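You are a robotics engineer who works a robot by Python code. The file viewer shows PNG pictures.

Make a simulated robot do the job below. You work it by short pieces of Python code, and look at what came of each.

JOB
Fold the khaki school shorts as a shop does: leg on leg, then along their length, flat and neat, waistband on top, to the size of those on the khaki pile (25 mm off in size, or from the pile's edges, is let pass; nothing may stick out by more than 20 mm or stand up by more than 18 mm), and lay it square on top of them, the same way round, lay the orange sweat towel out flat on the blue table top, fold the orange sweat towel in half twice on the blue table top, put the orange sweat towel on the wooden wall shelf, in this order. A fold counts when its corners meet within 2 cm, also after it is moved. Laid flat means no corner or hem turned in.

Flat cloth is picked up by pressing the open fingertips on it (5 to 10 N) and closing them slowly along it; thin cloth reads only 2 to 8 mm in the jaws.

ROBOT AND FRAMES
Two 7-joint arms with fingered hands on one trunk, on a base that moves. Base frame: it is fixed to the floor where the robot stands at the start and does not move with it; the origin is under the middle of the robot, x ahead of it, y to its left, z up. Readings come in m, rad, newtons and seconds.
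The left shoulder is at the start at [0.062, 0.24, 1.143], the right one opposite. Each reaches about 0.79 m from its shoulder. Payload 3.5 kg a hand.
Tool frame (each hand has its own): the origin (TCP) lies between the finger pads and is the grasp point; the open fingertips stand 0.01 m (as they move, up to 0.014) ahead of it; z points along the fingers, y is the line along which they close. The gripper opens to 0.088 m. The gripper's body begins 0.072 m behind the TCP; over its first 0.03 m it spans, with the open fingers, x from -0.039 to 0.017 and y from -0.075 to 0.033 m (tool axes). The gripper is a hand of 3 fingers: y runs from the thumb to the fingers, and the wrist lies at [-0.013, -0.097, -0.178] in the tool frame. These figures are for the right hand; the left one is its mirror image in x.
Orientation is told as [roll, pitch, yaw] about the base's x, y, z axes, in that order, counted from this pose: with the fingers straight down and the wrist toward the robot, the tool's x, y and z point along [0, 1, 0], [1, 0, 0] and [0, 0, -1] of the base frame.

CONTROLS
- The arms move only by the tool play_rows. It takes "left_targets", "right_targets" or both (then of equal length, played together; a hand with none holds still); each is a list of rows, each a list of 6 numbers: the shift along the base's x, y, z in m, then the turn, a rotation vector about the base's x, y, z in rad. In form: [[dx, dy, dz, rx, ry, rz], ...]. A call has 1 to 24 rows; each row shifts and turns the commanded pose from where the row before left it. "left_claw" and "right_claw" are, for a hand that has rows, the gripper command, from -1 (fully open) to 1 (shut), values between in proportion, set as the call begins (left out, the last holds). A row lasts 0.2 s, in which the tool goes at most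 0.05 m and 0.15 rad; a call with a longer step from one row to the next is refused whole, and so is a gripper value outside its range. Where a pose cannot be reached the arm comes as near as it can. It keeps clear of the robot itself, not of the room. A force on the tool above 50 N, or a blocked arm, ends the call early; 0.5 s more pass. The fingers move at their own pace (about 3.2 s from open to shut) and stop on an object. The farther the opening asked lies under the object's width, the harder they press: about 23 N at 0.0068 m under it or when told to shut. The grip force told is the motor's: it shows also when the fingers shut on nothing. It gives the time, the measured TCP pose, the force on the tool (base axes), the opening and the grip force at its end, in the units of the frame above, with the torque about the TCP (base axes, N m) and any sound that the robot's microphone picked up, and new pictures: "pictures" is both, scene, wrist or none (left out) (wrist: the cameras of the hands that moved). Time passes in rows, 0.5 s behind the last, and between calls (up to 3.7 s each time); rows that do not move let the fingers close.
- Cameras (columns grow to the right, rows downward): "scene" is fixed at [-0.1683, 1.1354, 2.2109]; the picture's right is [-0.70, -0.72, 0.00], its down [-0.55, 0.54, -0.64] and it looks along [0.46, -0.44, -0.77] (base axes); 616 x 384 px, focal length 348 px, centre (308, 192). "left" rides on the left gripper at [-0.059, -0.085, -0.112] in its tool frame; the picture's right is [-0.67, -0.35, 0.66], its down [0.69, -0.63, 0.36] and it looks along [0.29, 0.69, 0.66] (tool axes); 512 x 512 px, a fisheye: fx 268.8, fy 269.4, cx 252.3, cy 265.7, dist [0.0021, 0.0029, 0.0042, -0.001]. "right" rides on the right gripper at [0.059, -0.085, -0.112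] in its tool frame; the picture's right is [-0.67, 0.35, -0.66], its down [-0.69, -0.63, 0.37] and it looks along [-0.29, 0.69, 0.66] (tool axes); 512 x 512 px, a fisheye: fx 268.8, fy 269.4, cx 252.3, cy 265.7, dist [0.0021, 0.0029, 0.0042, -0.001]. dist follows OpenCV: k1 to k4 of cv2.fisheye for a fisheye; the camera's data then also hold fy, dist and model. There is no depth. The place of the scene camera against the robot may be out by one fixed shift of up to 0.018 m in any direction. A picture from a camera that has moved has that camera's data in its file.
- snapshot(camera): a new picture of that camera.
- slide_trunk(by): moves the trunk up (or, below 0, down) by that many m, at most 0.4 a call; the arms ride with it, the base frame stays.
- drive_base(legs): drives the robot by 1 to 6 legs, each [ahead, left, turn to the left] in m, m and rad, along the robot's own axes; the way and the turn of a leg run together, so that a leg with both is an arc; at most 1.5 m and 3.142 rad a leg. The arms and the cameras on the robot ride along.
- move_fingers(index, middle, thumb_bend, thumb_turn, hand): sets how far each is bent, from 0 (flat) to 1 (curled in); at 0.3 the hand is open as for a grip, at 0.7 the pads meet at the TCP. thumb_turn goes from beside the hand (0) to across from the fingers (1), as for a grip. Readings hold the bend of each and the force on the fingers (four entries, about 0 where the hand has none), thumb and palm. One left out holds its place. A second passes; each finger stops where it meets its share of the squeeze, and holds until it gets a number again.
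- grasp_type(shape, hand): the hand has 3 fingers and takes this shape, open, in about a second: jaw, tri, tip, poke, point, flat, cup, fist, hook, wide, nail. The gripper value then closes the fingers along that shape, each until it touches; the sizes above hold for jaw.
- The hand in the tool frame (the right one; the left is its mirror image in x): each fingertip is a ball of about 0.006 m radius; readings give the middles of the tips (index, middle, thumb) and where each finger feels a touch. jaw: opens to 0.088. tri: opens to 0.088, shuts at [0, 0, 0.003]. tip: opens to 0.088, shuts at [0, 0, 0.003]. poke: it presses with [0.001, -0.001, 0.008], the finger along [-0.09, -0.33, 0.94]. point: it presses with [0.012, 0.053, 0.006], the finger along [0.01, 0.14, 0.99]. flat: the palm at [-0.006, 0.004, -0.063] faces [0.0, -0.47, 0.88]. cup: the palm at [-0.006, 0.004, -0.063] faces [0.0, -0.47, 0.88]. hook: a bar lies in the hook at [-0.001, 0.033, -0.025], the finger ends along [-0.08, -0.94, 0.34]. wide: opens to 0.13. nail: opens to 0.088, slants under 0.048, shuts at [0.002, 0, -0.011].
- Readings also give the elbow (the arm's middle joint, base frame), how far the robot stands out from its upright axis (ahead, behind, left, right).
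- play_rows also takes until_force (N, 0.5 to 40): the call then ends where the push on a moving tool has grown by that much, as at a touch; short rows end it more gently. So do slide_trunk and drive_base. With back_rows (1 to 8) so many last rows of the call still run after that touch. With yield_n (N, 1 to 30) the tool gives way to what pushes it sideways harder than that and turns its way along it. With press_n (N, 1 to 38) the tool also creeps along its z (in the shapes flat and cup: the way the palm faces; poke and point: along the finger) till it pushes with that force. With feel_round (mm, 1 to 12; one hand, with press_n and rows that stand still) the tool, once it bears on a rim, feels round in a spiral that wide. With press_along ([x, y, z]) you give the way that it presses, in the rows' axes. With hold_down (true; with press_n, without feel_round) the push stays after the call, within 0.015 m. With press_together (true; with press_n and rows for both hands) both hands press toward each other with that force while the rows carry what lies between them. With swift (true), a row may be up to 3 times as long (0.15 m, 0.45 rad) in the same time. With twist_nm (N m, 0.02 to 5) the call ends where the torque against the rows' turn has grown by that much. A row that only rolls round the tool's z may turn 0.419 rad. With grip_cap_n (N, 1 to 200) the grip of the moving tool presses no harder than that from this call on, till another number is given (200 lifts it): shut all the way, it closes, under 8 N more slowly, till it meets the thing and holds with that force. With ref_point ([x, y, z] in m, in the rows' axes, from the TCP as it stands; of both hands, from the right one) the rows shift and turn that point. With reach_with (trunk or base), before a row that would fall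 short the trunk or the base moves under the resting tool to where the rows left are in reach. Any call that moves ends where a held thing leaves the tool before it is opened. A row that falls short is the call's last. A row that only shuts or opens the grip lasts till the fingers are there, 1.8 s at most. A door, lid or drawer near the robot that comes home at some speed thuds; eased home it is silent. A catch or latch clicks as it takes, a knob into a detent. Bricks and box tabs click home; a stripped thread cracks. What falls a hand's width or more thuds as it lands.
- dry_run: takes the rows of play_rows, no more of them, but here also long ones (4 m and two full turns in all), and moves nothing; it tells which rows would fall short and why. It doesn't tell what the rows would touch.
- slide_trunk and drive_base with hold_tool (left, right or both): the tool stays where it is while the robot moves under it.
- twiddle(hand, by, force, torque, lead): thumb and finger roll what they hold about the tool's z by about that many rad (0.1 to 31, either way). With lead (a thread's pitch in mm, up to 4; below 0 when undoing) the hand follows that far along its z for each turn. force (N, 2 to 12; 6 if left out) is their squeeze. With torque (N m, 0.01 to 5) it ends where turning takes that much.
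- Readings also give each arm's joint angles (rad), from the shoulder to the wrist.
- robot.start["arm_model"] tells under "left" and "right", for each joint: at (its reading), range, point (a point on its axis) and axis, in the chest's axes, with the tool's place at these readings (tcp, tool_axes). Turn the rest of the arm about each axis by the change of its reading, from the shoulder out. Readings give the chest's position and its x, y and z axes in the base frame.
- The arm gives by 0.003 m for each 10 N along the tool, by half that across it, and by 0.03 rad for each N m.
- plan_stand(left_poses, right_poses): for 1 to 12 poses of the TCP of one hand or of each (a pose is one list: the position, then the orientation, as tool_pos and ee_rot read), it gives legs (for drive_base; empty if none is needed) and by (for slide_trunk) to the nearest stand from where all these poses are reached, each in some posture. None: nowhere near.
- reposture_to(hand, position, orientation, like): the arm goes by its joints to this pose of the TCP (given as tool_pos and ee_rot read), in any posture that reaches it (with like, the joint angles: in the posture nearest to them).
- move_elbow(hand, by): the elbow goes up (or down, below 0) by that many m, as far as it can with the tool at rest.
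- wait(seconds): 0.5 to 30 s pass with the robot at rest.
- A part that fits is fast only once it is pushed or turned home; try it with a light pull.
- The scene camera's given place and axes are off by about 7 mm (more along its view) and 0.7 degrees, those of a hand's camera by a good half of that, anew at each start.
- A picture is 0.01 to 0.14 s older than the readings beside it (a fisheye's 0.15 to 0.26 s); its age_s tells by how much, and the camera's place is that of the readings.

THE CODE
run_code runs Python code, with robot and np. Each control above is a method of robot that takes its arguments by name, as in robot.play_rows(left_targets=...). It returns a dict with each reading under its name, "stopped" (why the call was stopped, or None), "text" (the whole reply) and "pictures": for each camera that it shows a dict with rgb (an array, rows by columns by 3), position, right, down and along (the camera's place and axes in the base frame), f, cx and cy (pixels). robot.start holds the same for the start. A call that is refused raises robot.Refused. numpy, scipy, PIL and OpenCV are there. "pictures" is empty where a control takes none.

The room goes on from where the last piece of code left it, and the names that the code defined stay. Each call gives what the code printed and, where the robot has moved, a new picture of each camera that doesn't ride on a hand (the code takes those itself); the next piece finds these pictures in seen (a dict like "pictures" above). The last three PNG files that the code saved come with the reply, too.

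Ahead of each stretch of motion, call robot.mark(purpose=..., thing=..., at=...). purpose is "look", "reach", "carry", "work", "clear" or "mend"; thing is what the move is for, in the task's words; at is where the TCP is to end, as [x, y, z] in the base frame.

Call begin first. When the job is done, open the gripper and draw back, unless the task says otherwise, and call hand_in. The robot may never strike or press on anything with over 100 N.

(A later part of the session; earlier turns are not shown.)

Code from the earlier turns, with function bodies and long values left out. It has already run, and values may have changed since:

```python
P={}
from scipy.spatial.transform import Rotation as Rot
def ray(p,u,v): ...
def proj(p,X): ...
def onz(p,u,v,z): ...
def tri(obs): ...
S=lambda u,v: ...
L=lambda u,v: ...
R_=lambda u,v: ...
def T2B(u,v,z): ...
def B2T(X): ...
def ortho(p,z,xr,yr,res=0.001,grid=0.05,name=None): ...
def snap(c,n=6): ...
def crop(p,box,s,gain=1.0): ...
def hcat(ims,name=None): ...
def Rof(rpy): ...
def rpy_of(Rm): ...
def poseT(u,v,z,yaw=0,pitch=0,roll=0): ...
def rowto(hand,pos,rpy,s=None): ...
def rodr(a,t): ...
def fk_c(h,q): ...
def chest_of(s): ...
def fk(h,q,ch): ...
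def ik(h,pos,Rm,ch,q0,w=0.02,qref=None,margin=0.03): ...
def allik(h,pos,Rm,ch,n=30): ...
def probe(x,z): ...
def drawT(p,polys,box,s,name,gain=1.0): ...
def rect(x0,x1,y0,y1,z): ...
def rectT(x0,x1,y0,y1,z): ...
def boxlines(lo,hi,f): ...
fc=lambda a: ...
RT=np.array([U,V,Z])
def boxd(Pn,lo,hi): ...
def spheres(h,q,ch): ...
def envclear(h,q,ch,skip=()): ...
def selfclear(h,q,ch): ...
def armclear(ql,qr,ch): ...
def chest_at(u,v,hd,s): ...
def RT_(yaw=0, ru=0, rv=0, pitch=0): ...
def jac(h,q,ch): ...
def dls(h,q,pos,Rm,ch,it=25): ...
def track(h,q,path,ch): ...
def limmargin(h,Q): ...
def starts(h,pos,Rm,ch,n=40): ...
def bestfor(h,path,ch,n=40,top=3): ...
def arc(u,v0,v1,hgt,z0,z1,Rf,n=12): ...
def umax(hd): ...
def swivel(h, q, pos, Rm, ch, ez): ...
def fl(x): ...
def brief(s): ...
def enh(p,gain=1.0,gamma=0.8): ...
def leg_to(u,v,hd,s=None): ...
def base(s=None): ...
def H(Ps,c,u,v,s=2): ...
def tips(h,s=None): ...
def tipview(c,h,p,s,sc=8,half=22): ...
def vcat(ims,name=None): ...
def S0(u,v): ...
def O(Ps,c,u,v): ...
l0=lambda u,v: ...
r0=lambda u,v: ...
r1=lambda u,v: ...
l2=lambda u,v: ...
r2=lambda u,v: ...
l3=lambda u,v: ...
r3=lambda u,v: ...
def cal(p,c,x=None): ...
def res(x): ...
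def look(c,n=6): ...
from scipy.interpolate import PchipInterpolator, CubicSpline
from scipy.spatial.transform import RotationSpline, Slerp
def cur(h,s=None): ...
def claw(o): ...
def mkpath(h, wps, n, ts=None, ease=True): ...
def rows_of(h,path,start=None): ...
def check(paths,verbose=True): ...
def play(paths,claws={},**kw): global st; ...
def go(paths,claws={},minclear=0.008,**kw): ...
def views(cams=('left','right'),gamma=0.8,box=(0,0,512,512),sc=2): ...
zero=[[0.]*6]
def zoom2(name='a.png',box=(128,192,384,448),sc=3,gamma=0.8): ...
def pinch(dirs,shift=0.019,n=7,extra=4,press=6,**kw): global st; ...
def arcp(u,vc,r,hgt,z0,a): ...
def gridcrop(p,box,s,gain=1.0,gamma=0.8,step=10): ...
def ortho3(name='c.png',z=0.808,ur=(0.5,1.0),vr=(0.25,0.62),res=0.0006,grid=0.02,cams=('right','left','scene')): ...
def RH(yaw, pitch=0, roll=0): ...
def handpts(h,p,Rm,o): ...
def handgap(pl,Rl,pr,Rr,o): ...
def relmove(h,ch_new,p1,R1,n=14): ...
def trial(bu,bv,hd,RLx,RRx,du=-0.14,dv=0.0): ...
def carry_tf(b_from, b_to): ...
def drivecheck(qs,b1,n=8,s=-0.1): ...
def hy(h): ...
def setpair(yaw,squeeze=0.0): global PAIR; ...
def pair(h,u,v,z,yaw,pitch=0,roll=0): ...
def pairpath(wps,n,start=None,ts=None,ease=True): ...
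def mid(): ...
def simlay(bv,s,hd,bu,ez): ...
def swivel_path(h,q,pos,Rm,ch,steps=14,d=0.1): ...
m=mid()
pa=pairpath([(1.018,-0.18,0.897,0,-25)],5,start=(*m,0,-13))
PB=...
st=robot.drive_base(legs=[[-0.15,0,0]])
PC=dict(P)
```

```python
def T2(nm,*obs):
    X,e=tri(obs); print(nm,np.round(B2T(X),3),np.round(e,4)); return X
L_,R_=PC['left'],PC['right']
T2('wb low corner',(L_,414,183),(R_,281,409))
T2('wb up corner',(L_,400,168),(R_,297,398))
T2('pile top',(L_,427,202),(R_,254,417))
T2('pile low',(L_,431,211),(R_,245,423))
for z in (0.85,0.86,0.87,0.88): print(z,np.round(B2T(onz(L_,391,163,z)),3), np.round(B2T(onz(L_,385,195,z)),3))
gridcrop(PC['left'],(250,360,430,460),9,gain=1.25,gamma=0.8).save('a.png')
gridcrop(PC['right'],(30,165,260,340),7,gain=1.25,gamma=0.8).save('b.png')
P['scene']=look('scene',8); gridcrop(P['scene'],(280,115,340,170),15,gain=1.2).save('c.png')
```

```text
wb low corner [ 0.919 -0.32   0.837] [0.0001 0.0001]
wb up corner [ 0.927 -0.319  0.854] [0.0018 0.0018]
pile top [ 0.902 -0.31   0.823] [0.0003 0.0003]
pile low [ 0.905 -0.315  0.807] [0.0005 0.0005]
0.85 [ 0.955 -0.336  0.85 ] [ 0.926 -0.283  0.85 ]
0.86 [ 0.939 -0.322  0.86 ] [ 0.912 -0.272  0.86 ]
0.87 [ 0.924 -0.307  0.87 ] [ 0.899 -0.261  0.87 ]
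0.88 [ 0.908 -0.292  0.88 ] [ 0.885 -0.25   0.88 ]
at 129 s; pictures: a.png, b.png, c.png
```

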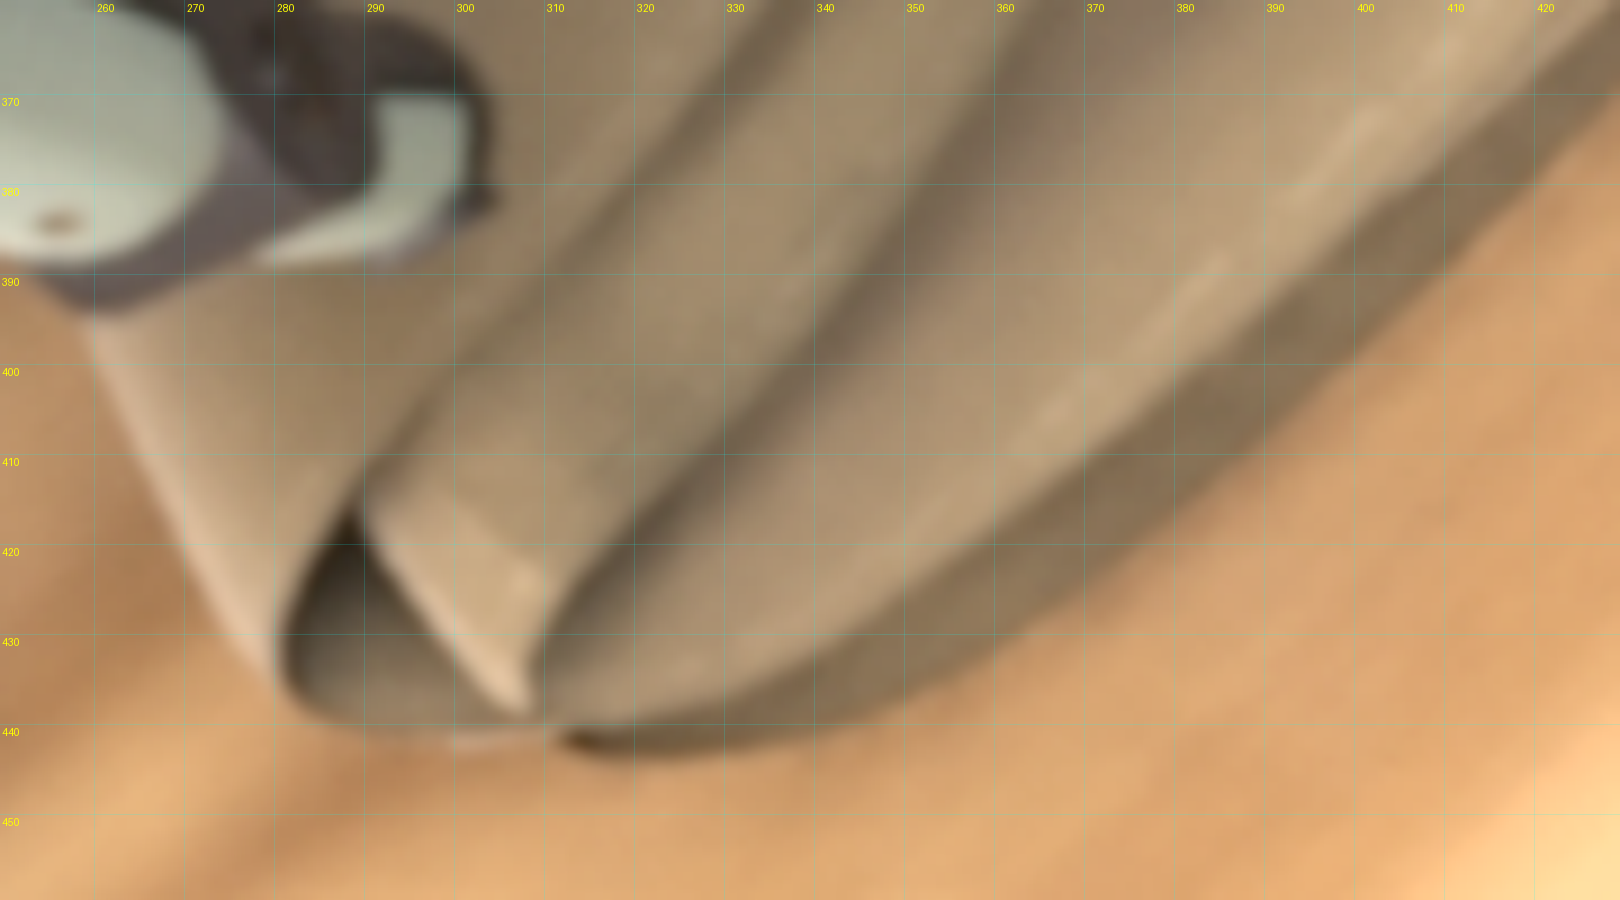

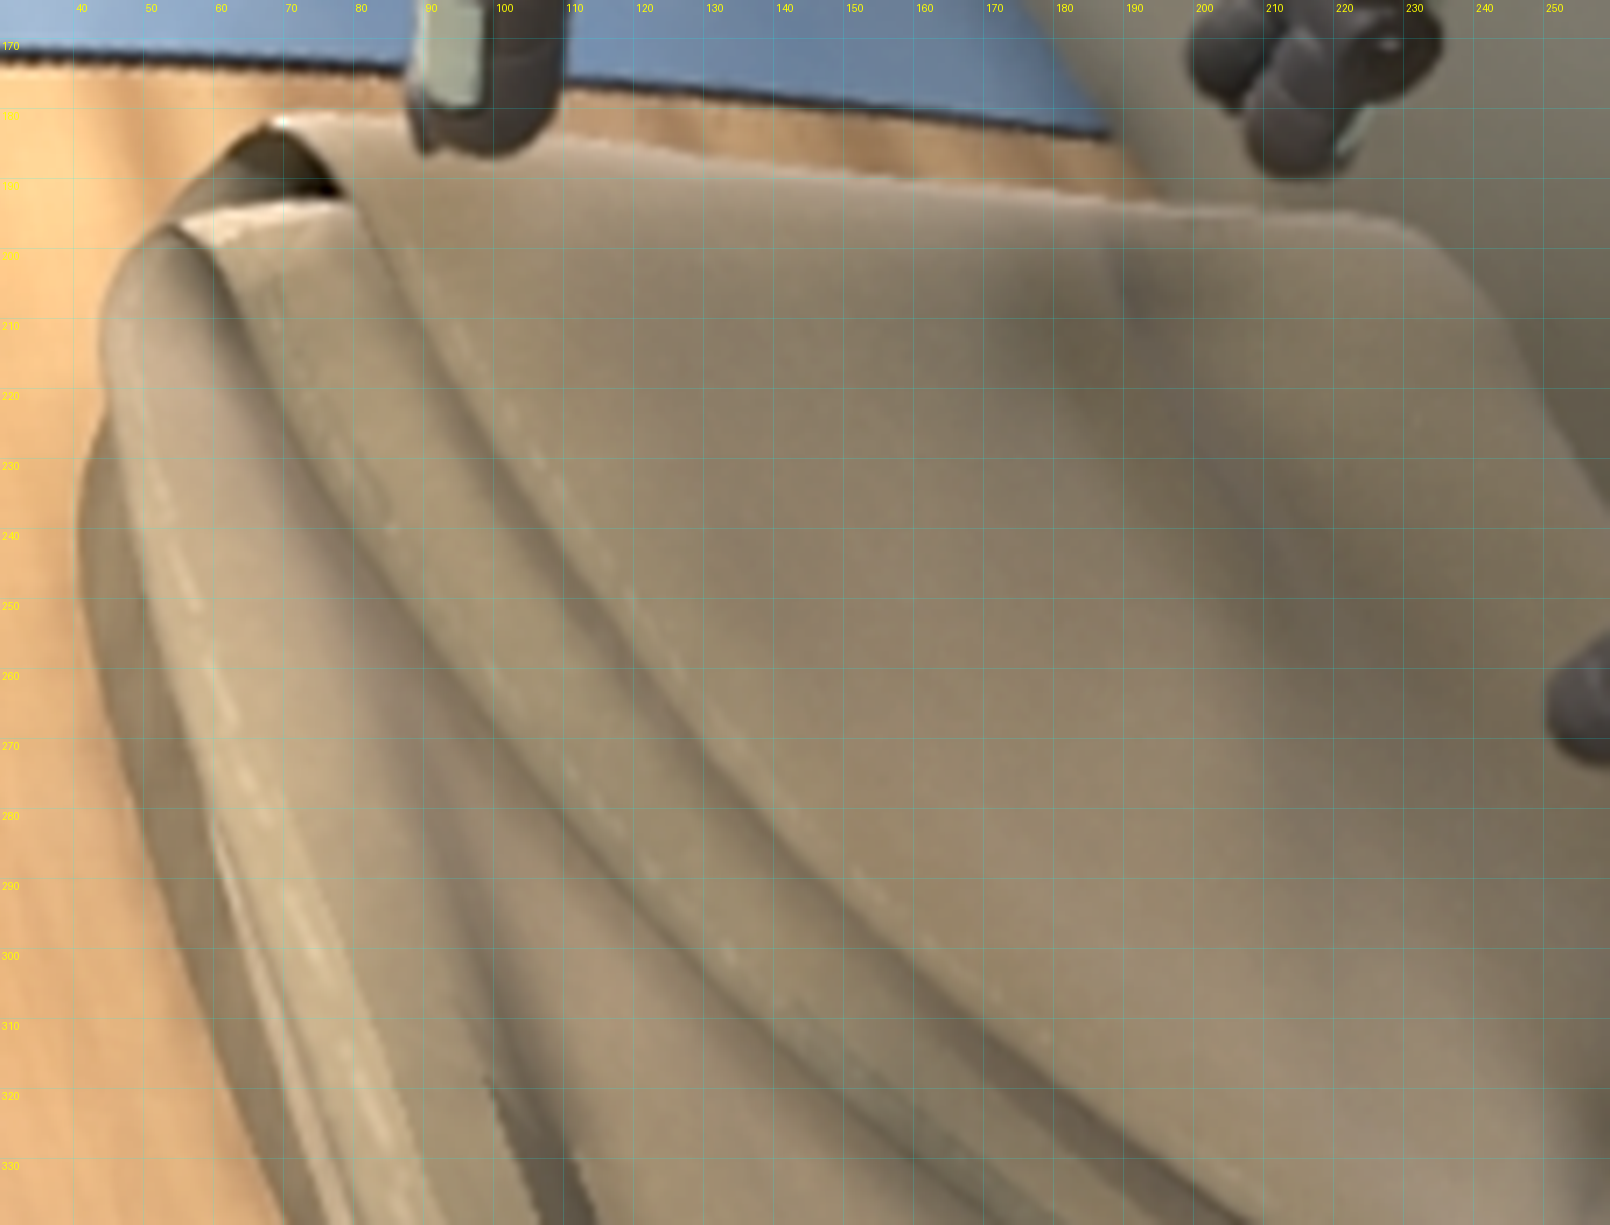

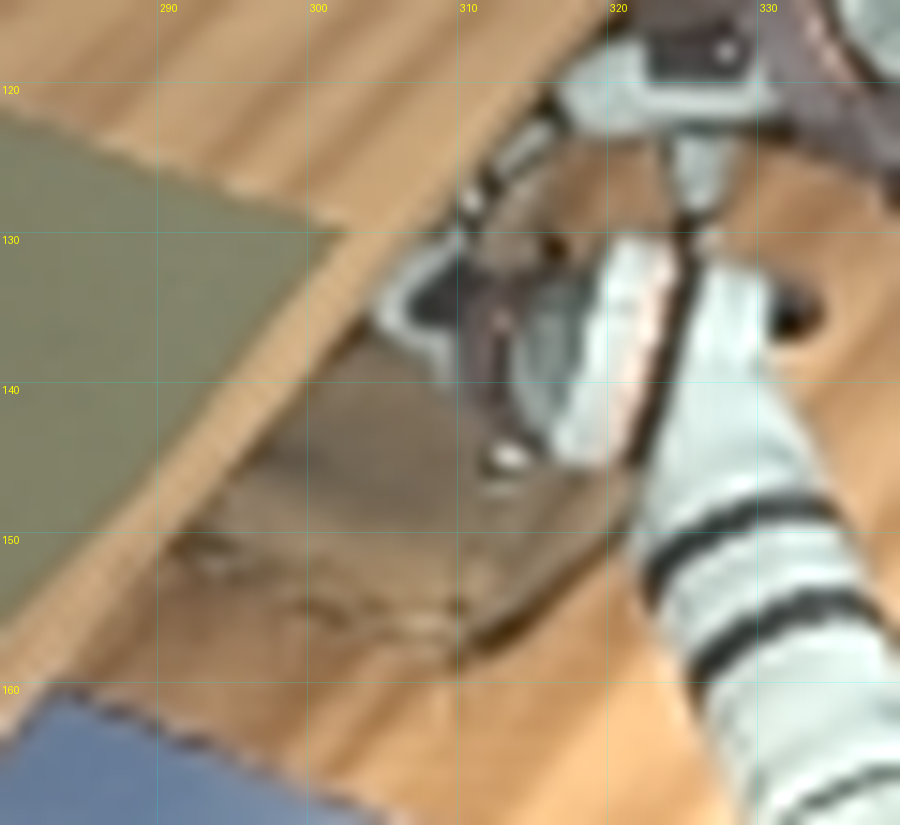

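```python
def tang(p,pts,us):
    # silhouette pixels -> for plane z=0.85: (u,v), and camera place
    X=np.array([B2T(onz(p,a,b,0.85)) for a,b in pts]); o=np.argsort(X[:,0]); X=X[o]
    return np.interp(us,X[:,0],X[:,1]),B2T(p['position']),X
us=np.array([0.86,0.89,0.92,0.95,0.98,1.01,1.04])
vR,cR,XR=tang(PC['right'],[(69,181.5),(80,181),(111,184),(130,186.5),(150,189),(170,191),(190,193),(210,194.5),(222,195),(230,197)],us)
print(np.round(XR,3))
s2=lambda L:[((a+.5)/2-.5,(b+.5)/2-.5) for a,b in L]
vL,cL,XL=tang(PB['left'],s2([(549,785),(580,855),(620,922),(660,985),(685,1020)]),us); print(np.round(XL,3),cL)
vL2,cL2,XL2=tang(PC['left'],s2([(425,565),(440,610),(462,660),(520,795),(545,848),(560,870)]),us); print(np.round(XL2,3),cL2)
vR2,cR2,XR2=tang(PB['right'],s2([(0,372),(80,372),(160,375),(240,373),(285,376)]),us); print(np.round(XR2,3),cR2)
from scipy.optimize import least_squares
for i,u in enumerate(us):
    def res(x):
        vc,r=x; out=[]
        for v,c in ((vR[i],cR),(vL2[i],cL2)):
            d=np.array([v-c[1],0.85-c[2]]); d/=np.linalg.norm(d); n=np.array([-d[1],d[0]])
            out.append(n@(np.array([v,0.85])-np.array([vc,0.826+r]))-r)
        return out
    s=least_squares(res,[-0.1,0.012]); print(u,round(vR[i],4),round(vL2[i],4),'edge v %.3f  thick %.3f'%(s.x[0]+s.x[1],2*s.x[1]))
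```

```text
[[ 0.84  -0.091  0.85 ]
 [ 0.85  -0.09   0.85 ]
 [ 0.879 -0.092  0.85 ]
 [ 0.899 -0.093  0.85 ]
 [ 0.923 -0.095  0.85 ]
 [ 0.951 -0.096  0.85 ]
 [ 0.984 -0.096  0.85 ]
 [ 1.026 -0.095  0.85 ]
 [ 1.057 -0.094  0.85 ]
 [ 1.077 -0.096  0.85 ]]
[[ 0.926 -0.092  0.85 ]
 [ 0.938 -0.092  0.85 ]
 [ 0.959 -0.092  0.85 ]
 [ 0.985 -0.093  0.85 ]
 [ 1.014 -0.097  0.85 ]] [ 0.8978 -0.1384  0.9831]
[[ 0.836 -0.088  0.85 ]
 [ 0.846 -0.087  0.85 ]
 [ 0.87  -0.088  0.85 ]
 [ 0.957 -0.095  0.85 ]
 [ 1.009 -0.097  0.85 ]
 [ 1.069 -0.103  0.85 ]] [ 0.7481 -0.1395  0.9819]
[[ 0.936 -0.093  0.85 ]
 [ 0.965 -0.094  0.85 ]
 [ 0.997 -0.095  0.85 ]
 [ 1.037 -0.092  0.85 ]
 [ 1.063 -0.092  0.85 ]] [ 0.8936 -0.2256  0.9754]
0.86 -0.0903 -0.0878 edge v -0.084  thick 0.026
0.89 -0.0925 -0.0898 edge v -0.087  thick 0.026
0.92 -0.0946 -0.092 edge v -0.089  thick 0.026
0.95 -0.0955 -0.0942 edge v -0.092  thick 0.028
0.98 -0.0959 -0.0959 edge v -0.094  thick 0.031
1.01 -0.0955 -0.0975 edge v -0.096  thick 0.035
1.04 -0.0945 -0.1005 edge v -0.100  thick 0.041
at 129 s; pictures: none, as the robot has not moved
```

```python
def simulate(b1,wps,n=10,q0=None):
    # drive to b1 with the hands riding, then the paths wps={h:[(pos,R),..]}
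    b0=base(); f=carry_tf(b0,b1); c=f(*chest_of(st)); Qs={}
    for h,w in wps.items():
        q=np.array(st[h+'_joint angles']) if q0 is None else q0[h]; p0,R0=fk(h,q,c)[:2]
        Pn=np.array([p0]+[x[0] for x in w]); Rs=[R0]+[x[1] for x in w]
        ts=np.linspace(0,1,len(Pn)); s=np.linspace(0,1,n*len(w)+1)[1:]
        pa=list(zip(PchipInterpolator(ts,Pn)(s),Slerp(ts,Rot.from_matrix(Rs))(s).as_matrix()))
        Q,e=track(h,q,pa,c); Qs[h]=Q
        print(h,'start',np.round(B2T(p0),3),'ikerr %.4f'%e,min(envclear(h,x,c) for x in Q),min(selfclear(h,x,c) for x in Q),'lim %.2f'%limmargin(h,Q),'qend',np.round(Q[-1],2),'elbow',np.round(B2T(fk(h,Q[-1],c)[2][3]),3))
    if len(Qs)==2: print('arms',min(armclear(a,b,c) for a,b in zip(Qs['left'],Qs['right'])))
    return Qs
for b1 in [(0.235,-0.15,0),(0.245,-0.14,0),(0.25,-0.12,0)]:
    print(b1)
    simulate(b1,{'left':[(T2B(1.01,-0.112,0.878),RH(-6,-16,-5)),(T2B(1.01,-0.112,0.842),RH(-4,-2,-5))],
      'right':[(T2B(0.95,-0.29,0.88),RH(4,-17,3)),(T2B(0.949,-0.302,0.84),RH(2,-2,3))]})
```

```text
(0.235, -0.15, 0)
left start [ 1.012 -0.112  0.901] ikerr 0.0004 (0.011, 'wrist-shelf') (0.137, 'upper-trunk') lim 0.66 qend [ 1.68  0.37 -0.92  0.69  1.22 -1.22  0.98] elbow [0.66  0.065 1.001]
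right start [ 1.005 -0.214  0.897] ikerr 0.0004 (0.005, 'fore-board') (0.119, 'upper-trunk') lim 0.56 qend [ 1.19  0.16  0.1   1.35  0.67 -1.87  0.78] elbow [ 0.607 -0.377  0.863]
arms (0.042, 'Lcam-Rcam')
(0.245, -0.14, 0)
left start [ 1.022 -0.102  0.901] ikerr 0.0004 (0.011, 'wrist-shelf') (0.139, 'upper-trunk') lim 0.74 qend [ 1.66  0.38 -0.92  0.78  1.2  -1.26  1.05] elbow [0.669 0.08  0.996]
right start [ 1.015 -0.204  0.897] ikerr 0.0004 (-0.003, 'fore-board') (0.119, 'upper-trunk') lim 0.57 qend [ 1.16  0.17  0.12  1.42  0.7  -1.92  0.78] elbow [ 0.611 -0.372  0.855]
arms (0.042, 'Lcam-Rcam')
(0.25, -0.12, 0)
left start [ 1.027 -0.082  0.901] ikerr 0.0004 (0.011, 'wrist-shelf') (0.135, 'upper-trunk') lim 0.72 qend [ 1.67  0.34 -0.92  0.76  1.18 -1.27  1.09] elbow [0.674 0.087 0.997]
right start [ 1.02  -0.184  0.897] ikerr 0.0003 (-0.007, 'fore-board') (0.122, 'upper-trunk') lim 0.60 qend [ 1.13  0.2   0.13  1.45  0.74 -1.94  0.77] elbow [ 0.613 -0.364  0.85 ]
arms (0.042, 'Lcam-Rcam')
at 129 s; pictures: none, as the robot has not moved
```

```python
for b1 in [(0.222,-0.15,0),(0.222,-0.13,0),(0.215,-0.14,-3),(0.215,-0.13,-5)]:
    print(b1)
    simulate(b1,{'left':[(T2B(1.005,-0.11,0.878),RH(-6,-16,-5)),(T2B(1.01,-0.112,0.842),RH(-4,-4,-5))],
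      'right':[(T2B(0.955,-0.285,0.876),RH(4,-14,3)),(T2B(0.949,-0.302,0.84),RH(2,-1,3))]})
```

```text
(0.222, -0.15, 0)
left start [ 0.999 -0.112  0.901] ikerr 0.0004 (0.011, 'wrist-shelf') (0.132, 'upper-trunk') lim 0.56 qend [ 1.7   0.33 -0.91  0.59  1.19 -1.14  0.91] elbow [0.646 0.052 1.004]
right start [ 0.992 -0.214  0.897] ikerr 0.0004 (0.009, 'wrist-shelf') (0.123, 'upper-trunk') lim 0.58 qend [ 1.24  0.18  0.1   1.25  0.67 -1.83  0.76] elbow [ 0.603 -0.378  0.877]
arms (0.041, 'Lcam-Rcam')
(0.222, -0.13, 0)
left start [ 0.999 -0.092  0.901] ikerr 0.0004 (0.011, 'wrist-shelf') (0.123, 'upper-trunk') lim 0.44 qend [ 1.74  0.26 -0.91  0.48  1.18 -1.11  0.88] elbow [0.643 0.046 1.01 ]
right start [ 0.992 -0.194  0.897] ikerr 0.0004 (0.009, 'wrist-shelf') (0.127, 'upper-trunk') lim 0.61 qend [ 1.23  0.22  0.11  1.27  0.7  -1.83  0.74] elbow [ 0.602 -0.37   0.875]
arms (0.041, 'Lcam-Rcam')
(0.215, -0.14, -3)
left start [ 0.993 -0.142  0.901] ikerr 0.0004 (0.011, 'wrist-shelf') (0.14, 'upper-trunk') lim 0.62 qend [ 1.67  0.4  -0.91  0.65  1.18 -1.16  0.95] elbow [0.651 0.061 1.001]
right start [ 0.981 -0.244  0.897] ikerr 0.0003 (0.009, 'wrist-shelf') (0.123, 'upper-trunk') lim 0.57 qend [ 1.31  0.17  0.06  1.12  0.66 -1.73  0.71] elbow [ 0.594 -0.378  0.895]
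arms (0.041, 'Lcam-Rcam')
(0.215, -0.13, -5)
left start [ 0.993 -0.16   0.901] ikerr 0.0004 (0.011, 'wrist-shelf') (0.147, 'upper-trunk') lim 0.70 qend [ 1.64  0.45 -0.91  0.73  1.17 -1.2   1.02] elbow [0.659 0.074 0.997]
right start [ 0.977 -0.261  0.897] ikerr 0.0002 (0.009, 'wrist-shelf') (0.123, 'upper-trunk') lim 0.56 qend [ 1.35  0.16  0.04  1.06  0.66 -1.69  0.69] elbow [ 0.589 -0.375  0.903]
arms (0.041, 'Lcam-Rcam')
at 129 s; pictures: none, as the robot has not moved
```

```python
b1=(0.218,-0.145,-2)
drivecheck({h:np.array(st[h+'_joint angles']) for h in('left','right')},b1,n=4)
robot.mark(purpose='reach',thing='khaki school shorts',at=fl(T2B(1.01,-0.112,0.86)))
st=robot.drive_base(legs=[leg_to(*b1)]); brief(st); print(base())
pa={'left':mkpath('left',[(T2B(1.008,-0.112,0.872),RH(-5,-11,-5))],8),
    'right':mkpath('right',[(T2B(0.96,-0.28,0.880),RH(8,-16,5)),(T2B(0.949,-0.300,0.872),RH(3,-11,3))],8)}
check(pa)
for h,o in (('left',0.048),('right',0.03)):
    print(h,[float(np.round(min(((X@RT.T)[:9,2]-r[:9])),3)) for X,r in [handpts(h,*p,oo) for p,oo in zip(pa[h],np.linspace(0.066,o,8))]])
```

```text
[ 0.094 -0.173  0.19 ] [((0.025, 'wrist-shelf'), array([ 0.871, -0.132,  0.901])), ((0.024, 'wrist-shelf'), array([ 0.865, -0.234,  0.897]))]
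[ 0.135 -0.163 -0.54 ] [((0.01, 'wrist-shelf'), array([ 0.913, -0.132,  0.901])), ((0.009, 'wrist-shelf'), array([ 0.905, -0.234,  0.897]))]
[ 0.177 -0.154 -1.27 ] [((0.01, 'wrist-shelf'), array([ 0.954, -0.133,  0.901])), ((0.008, 'wrist-shelf'), array([ 0.945, -0.235,  0.897]))]
[ 0.218 -0.145 -2.   ] [((0.01, 'wrist-shelf'), array([ 0.996, -0.134,  0.901])), ((0.008, 'wrist-shelf'), array([ 0.986, -0.236,  0.897]))]
t 130.8 stopped None
left T [ 0.996  -0.1325  0.8998] rot [-0.162, -0.328, 0.019] F [-0.8, -0.5, 0.7] open 0.0661 grip 0.1 ff [0.1, 0.0, 0.1, 0.1, 0.0, 0.0] q [1.578, 0.59, -0.89, 1.091, 1.121, -0.976, 0.911] (0.008, 'wrist-shelf')
right T [ 0.9856 -0.2345  0.8959] rot [0.021, -0.314, 0.679] F [0.7, 0.4, 0.6] open 0.0676 grip 0.1 ff [0.1, 0.0, 0.0, 0.0, 0.0, 0.1] q [1.358, 0.201, -0.024, 1.124, 0.763, -1.382, 0.347] (0.006, 'wrist-shelf')
(np.float64(0.2208), np.float64(-0.1454), np.float64(-1.76))
left ikerr 0.0004 (0.012, 'wrist-shelf') (0.151, 'upper-trunk') lim 0.86 maxstep 0.006 0.043 qend [ 1.64  0.49 -0.94  0.89  1.09 -1.15  1.08] elbow [0.65  0.094 1.   ]
right ikerr 0.0004 (0.011, 'wrist-shelf') (0.124, 'upper-trunk') lim 0.59 maxstep 0.013 0.057 qend [ 1.23  0.18  0.04  1.35  0.62 -1.69  0.71] elbow [ 0.587 -0.387  0.872]
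arms (0.04, 'Lcam-Rcam')
dry: ['every row is in reach']
left [0.877, 0.874, 0.871, 0.868, 0.865, 0.861, 0.859, 0.857]
right [0.873, 0.871, 0.869, 0.866, 0.863, 0.861, 0.86, 0.859]
at 131 s; pictures: scene
```

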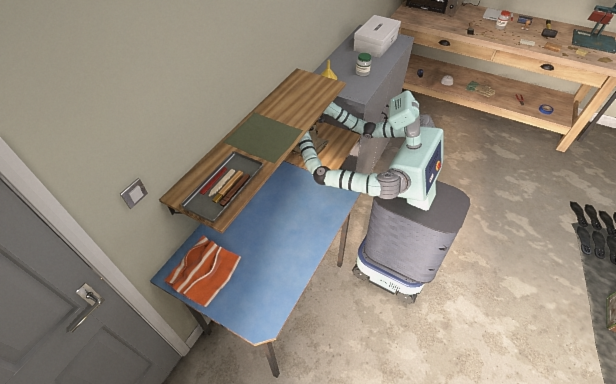

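```python
pa={'left':mkpath('left',[(T2B(1.008,-0.112,0.878),RH(-5,-14,-5))],8),
    'right':mkpath('right',[(T2B(0.965,-0.28,0.886),RH(8,-18,5)),(T2B(0.949,-0.300,0.879),RH(3,-14,3))],8)}
go(pa,{'left':0.048,'right':0.03})
views(); PD=dict(P)
for h in ('left','right'): print(h,np.round([B2T(t) for t in tips(h)],3).tolist())
```

```text
left ikerr 0.0004 (0.012, 'wrist-shelf') (0.155, 'upper-trunk') lim 0.92 maxstep 0.005 0.040 qend [ 1.62  0.52 -0.94  0.97  1.03 -1.14  1.14] elbow [0.649 0.103 0.996]
right ikerr 0.0003 (0.01, 'wrist-shelf') (0.124, 'upper-trunk') lim 0.59 maxstep 0.013 0.056 qend [ 1.2   0.18  0.03  1.4   0.6  -1.65  0.7 ] elbow [ 0.583 -0.389  0.867]
arms (0.04, 'Lcam-Rcam')
dry: ['every row is in reach']
t 132.9 stopped None
left T [ 1.0087 -0.1124  0.8771] rot [-0.087, -0.244, 0.213] F [0.8, -0.8, 1.8] open 0.0473 grip 0.0 ff [0.1, 0.0, 0.0, 0.1, 0.0, 0.0] q [1.62, 0.518, -0.934, 0.972, 1.025, -1.148, 1.136] (0.017, 'wrist-shelf')
right T [ 0.9488 -0.3002  0.8784] rot [0.052, -0.243, 0.356] F [0.3, 2.3, 1.1] open 0.0287 grip 0.0 ff [0.0, 0.0, 0.1, 0.0, 0.1, 0.0] q [1.201, 0.236, -0.024, 1.407, 0.654, -1.655, 0.75] (0.015, 'wrist-shelf')
  >> left joints allow a turn about the tool's z of: [0.873, -0.698]
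  >> right joints allow a turn about the tool's z of: [1.571, -1.396]
left [[1.038, -0.12, 0.882], [1.038, -0.107, 0.881], [0.979, -0.11, 0.867]]
right [[0.969, -0.294, 0.879], [0.971, -0.308, 0.879], [0.928, -0.301, 0.871]]
at 133 s; pictures: scene, a.png, b.png
```

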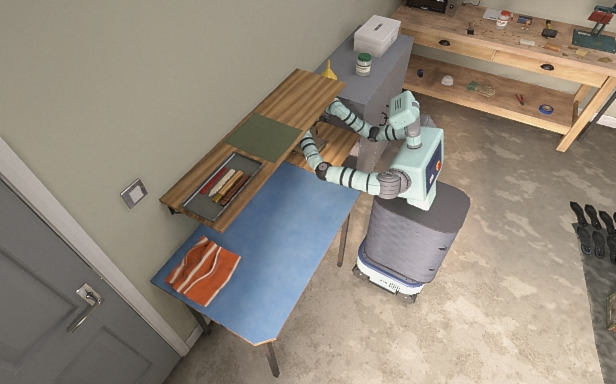

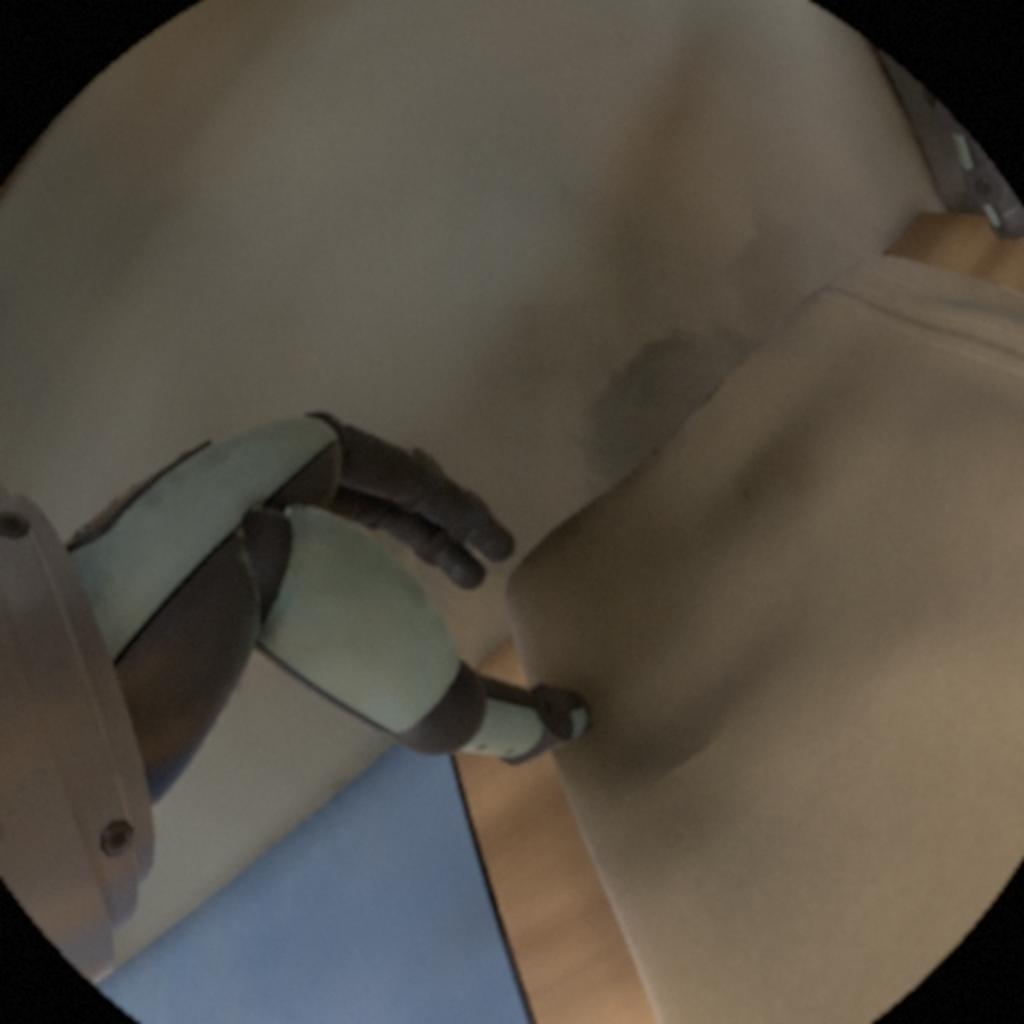

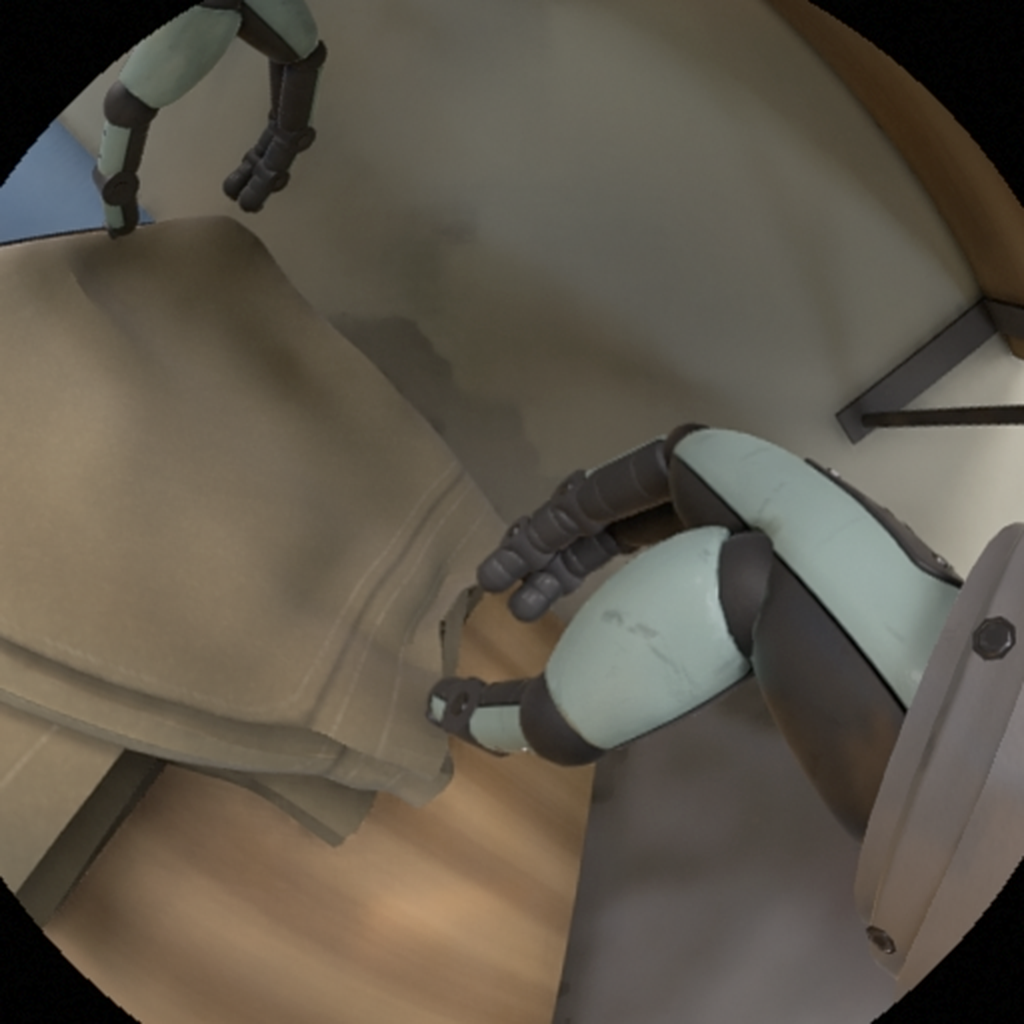

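```python
T2('foldcorner',H(PD,'left',512,585),H(PD,'right',232,217))
T2('foldcorner2',H(PD,'left',512,585),H(PB,'right',288,378),H(PB,'left',520,685),H(PD,'right',232,217))
T2('wb seam far',H(PD,'left',828,287),H(PD,'right',464,470))
T2('wb seam near',H(PD,'right',305,724),(PC['left'],393,196))
T2('wb corner top',H(PD,'right',441,768),(PC['left'],399,167))
T2('wb corner low',H(PD,'right',418,806),(PC['left'],414,183),(PC['right'],281,409))
PD['right']=look('right',12)
gridcrop(PD['right'],(120,270,260,430),8,gain=1.3).save('a.png')
hcat([ortho(enh(PD['right'],1.2),z,(0.86,1.08),(-0.35,-0.2),res=0.0003,grid=0.01) for z in (0.845,0.86)],'b.png')
```

```text
foldcorner [ 1.046 -0.111  0.863] [0.0007 0.0007]
foldcorner2 [ 1.043 -0.112  0.865] [0.0008 0.0017 0.0006 0.0016]
wb seam far [ 1.04  -0.272  0.86 ] [0.0004 0.0004]
wb seam near [ 0.907 -0.277  0.856] [0.0008 0.0008]
wb corner top [ 0.917 -0.309  0.864] [0.0013 0.0013]
wb corner low [ 0.919 -0.321  0.837] [0.0013 0.0006 0.0007]
at 133 s; pictures: a.png, b.png
```

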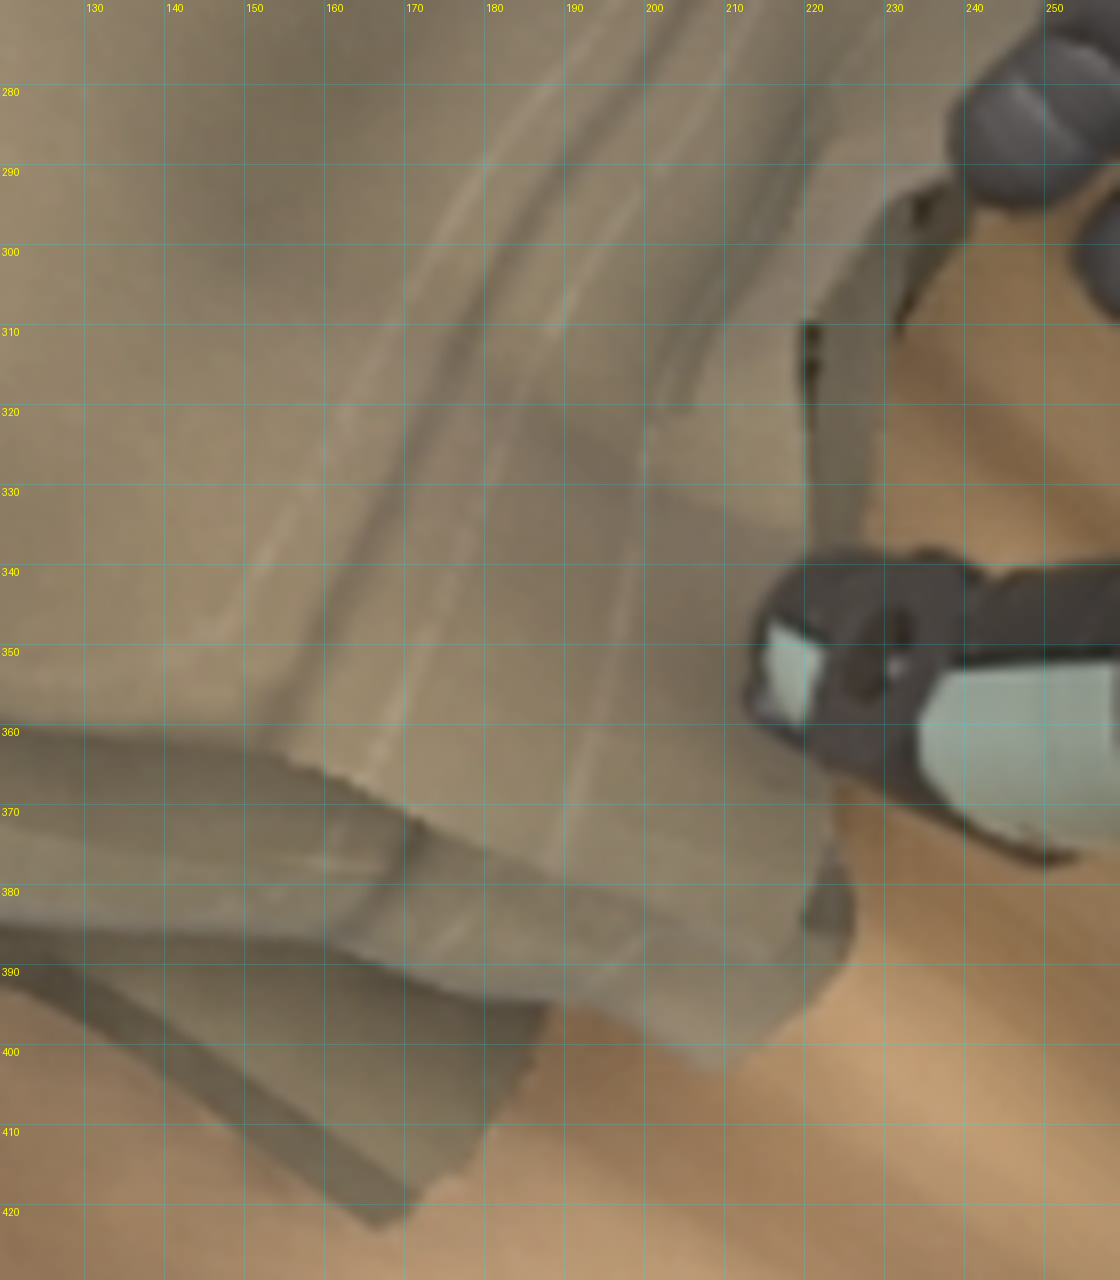

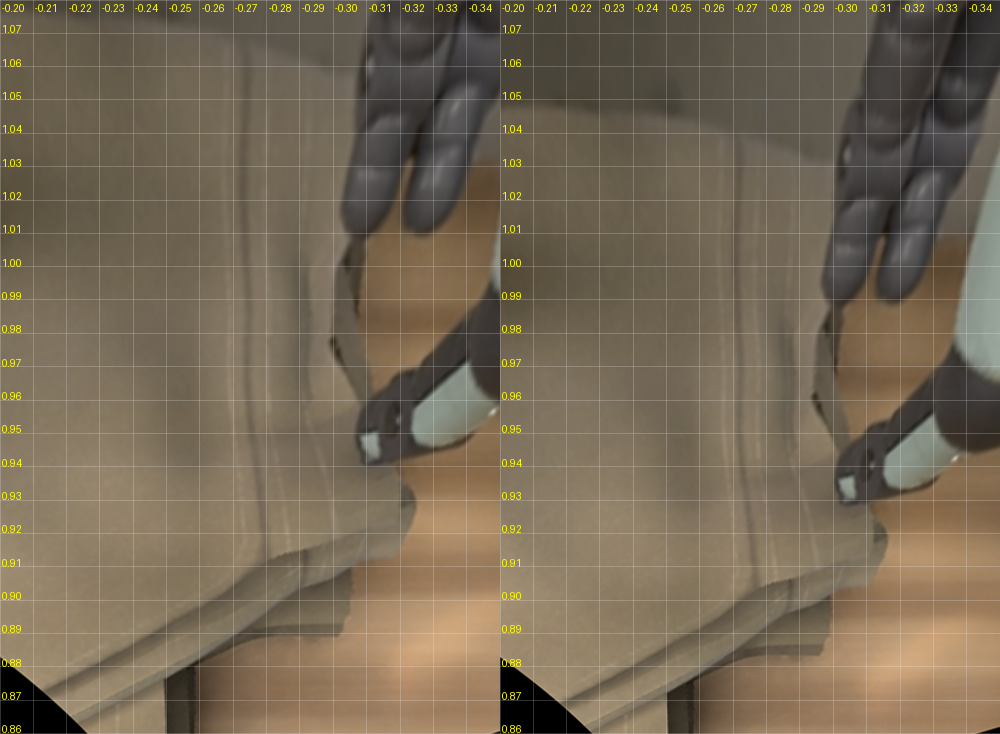

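```python
robot.mark(purpose='work',thing='khaki school shorts',at=fl(T2B(1.011,-0.113,0.845)))
pa={'left':mkpath('left',[(T2B(1.010,-0.113,0.852),RH(-5,-1,-3))],6),
    'right':mkpath('right',[(T2B(0.945,-0.293,0.868),RH(6,-8,3)),(T2B(0.943,-0.291,0.846),RH(8,0,2))],6)}
if go(pa):
    st=robot.play_rows(left_targets=zero*8,right_targets=zero*8,press_n=9); brief(st)
    for h in ('left','right'): print(h,np.round([B2T(t) for t in tips(h)],3).tolist())
    views()
```

```text
left ikerr 0.0003 (0.017, 'wrist-shelf') (0.127, 'upper-trunk') lim 0.42 maxstep 0.005 0.049 qend [ 1.75  0.31 -0.89  0.45  1.25 -1.19  0.82] elbow [0.648 0.03  1.02 ]
right ikerr 0.0002 (0.014, 'wrist-shelf') (0.13, 'upper-trunk') lim 0.62 maxstep 0.008 0.056 qend [ 1.31  0.21 -0.    1.16  0.78 -1.79  0.7 ] elbow [ 0.6   -0.387  0.896]
arms (0.058, 'Lcam-Rcam')
dry: ['every row is in reach']
t 134.5 stopped None
left T [ 1.0122 -0.1136  0.8533] rot [-0.056, -0.017, 0.223] F [1.3, 0.9, 2.2] open 0.0473 grip 0.1 ff [0.0, 0.0, 0.1, 0.1, 0.0, 0.0] q [1.772, 0.29, -0.876, 0.407, 1.244, -1.18, 0.799] (0.013, 'wrist-shelf')
right T [ 0.9433 -0.2918  0.8474] rot [0.033, 0.0, 0.445] F [1.1, -1.0, 3.6] open 0.0287 grip 0.0 ff [0.0, 0.0, 0.0, 0.0, 0.1, 0.0] q [1.307, 0.216, 0.003, 1.173, 0.789, -1.803, 0.698] (0.017, 'wrist-shelf')
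  >> left joints allow a turn about the tool's z of: [0.175, -0.175]
  >> right joints allow a turn about the tool's z of: [1.222, -1.047]
t 136.2 stopped None
left T [ 1.0109 -0.1138  0.8492] rot [-0.054, -0.016, 0.223] F [0.4, 1.1, 7.7] open 0.0476 grip 0.2 ff [0.0, 0.0, 0.0, 0.0, 0.0, 0.0] q [1.772, 0.278, -0.874, 0.384, 1.241, -1.168, 0.787] (0.016, 'wrist-shelf')
right T [ 0.9432 -0.2912  0.8452] rot [0.035, -0.007, 0.443] F [2.9, -1.0, 9.7] open 0.0252 grip 0.8 ff [0.0, 0.0, 0.0, 0.1, 0.0, 0.0] q [1.302, 0.216, 0.0, 1.169, 0.782, -1.782, 0.693] (0.02, 'wrist-shelf')
  >> left_mean force: [1.58, 1.42, 6.38]
  >> right_mean force: [1.99, -0.65, 7.01]
  >> left joints allow a turn about the tool's z of: [0.175, -0.175]
  >> right joints allow a turn about the tool's z of: [1.222, -1.047]
left [[1.041, -0.121, 0.847], [1.041, -0.108, 0.847], [0.98, -0.112, 0.847]]
right [[0.96, -0.284, 0.843], [0.962, -0.297, 0.842], [0.929, -0.294, 0.844]]
at 136 s; pictures: scene, a.png, b.png
```

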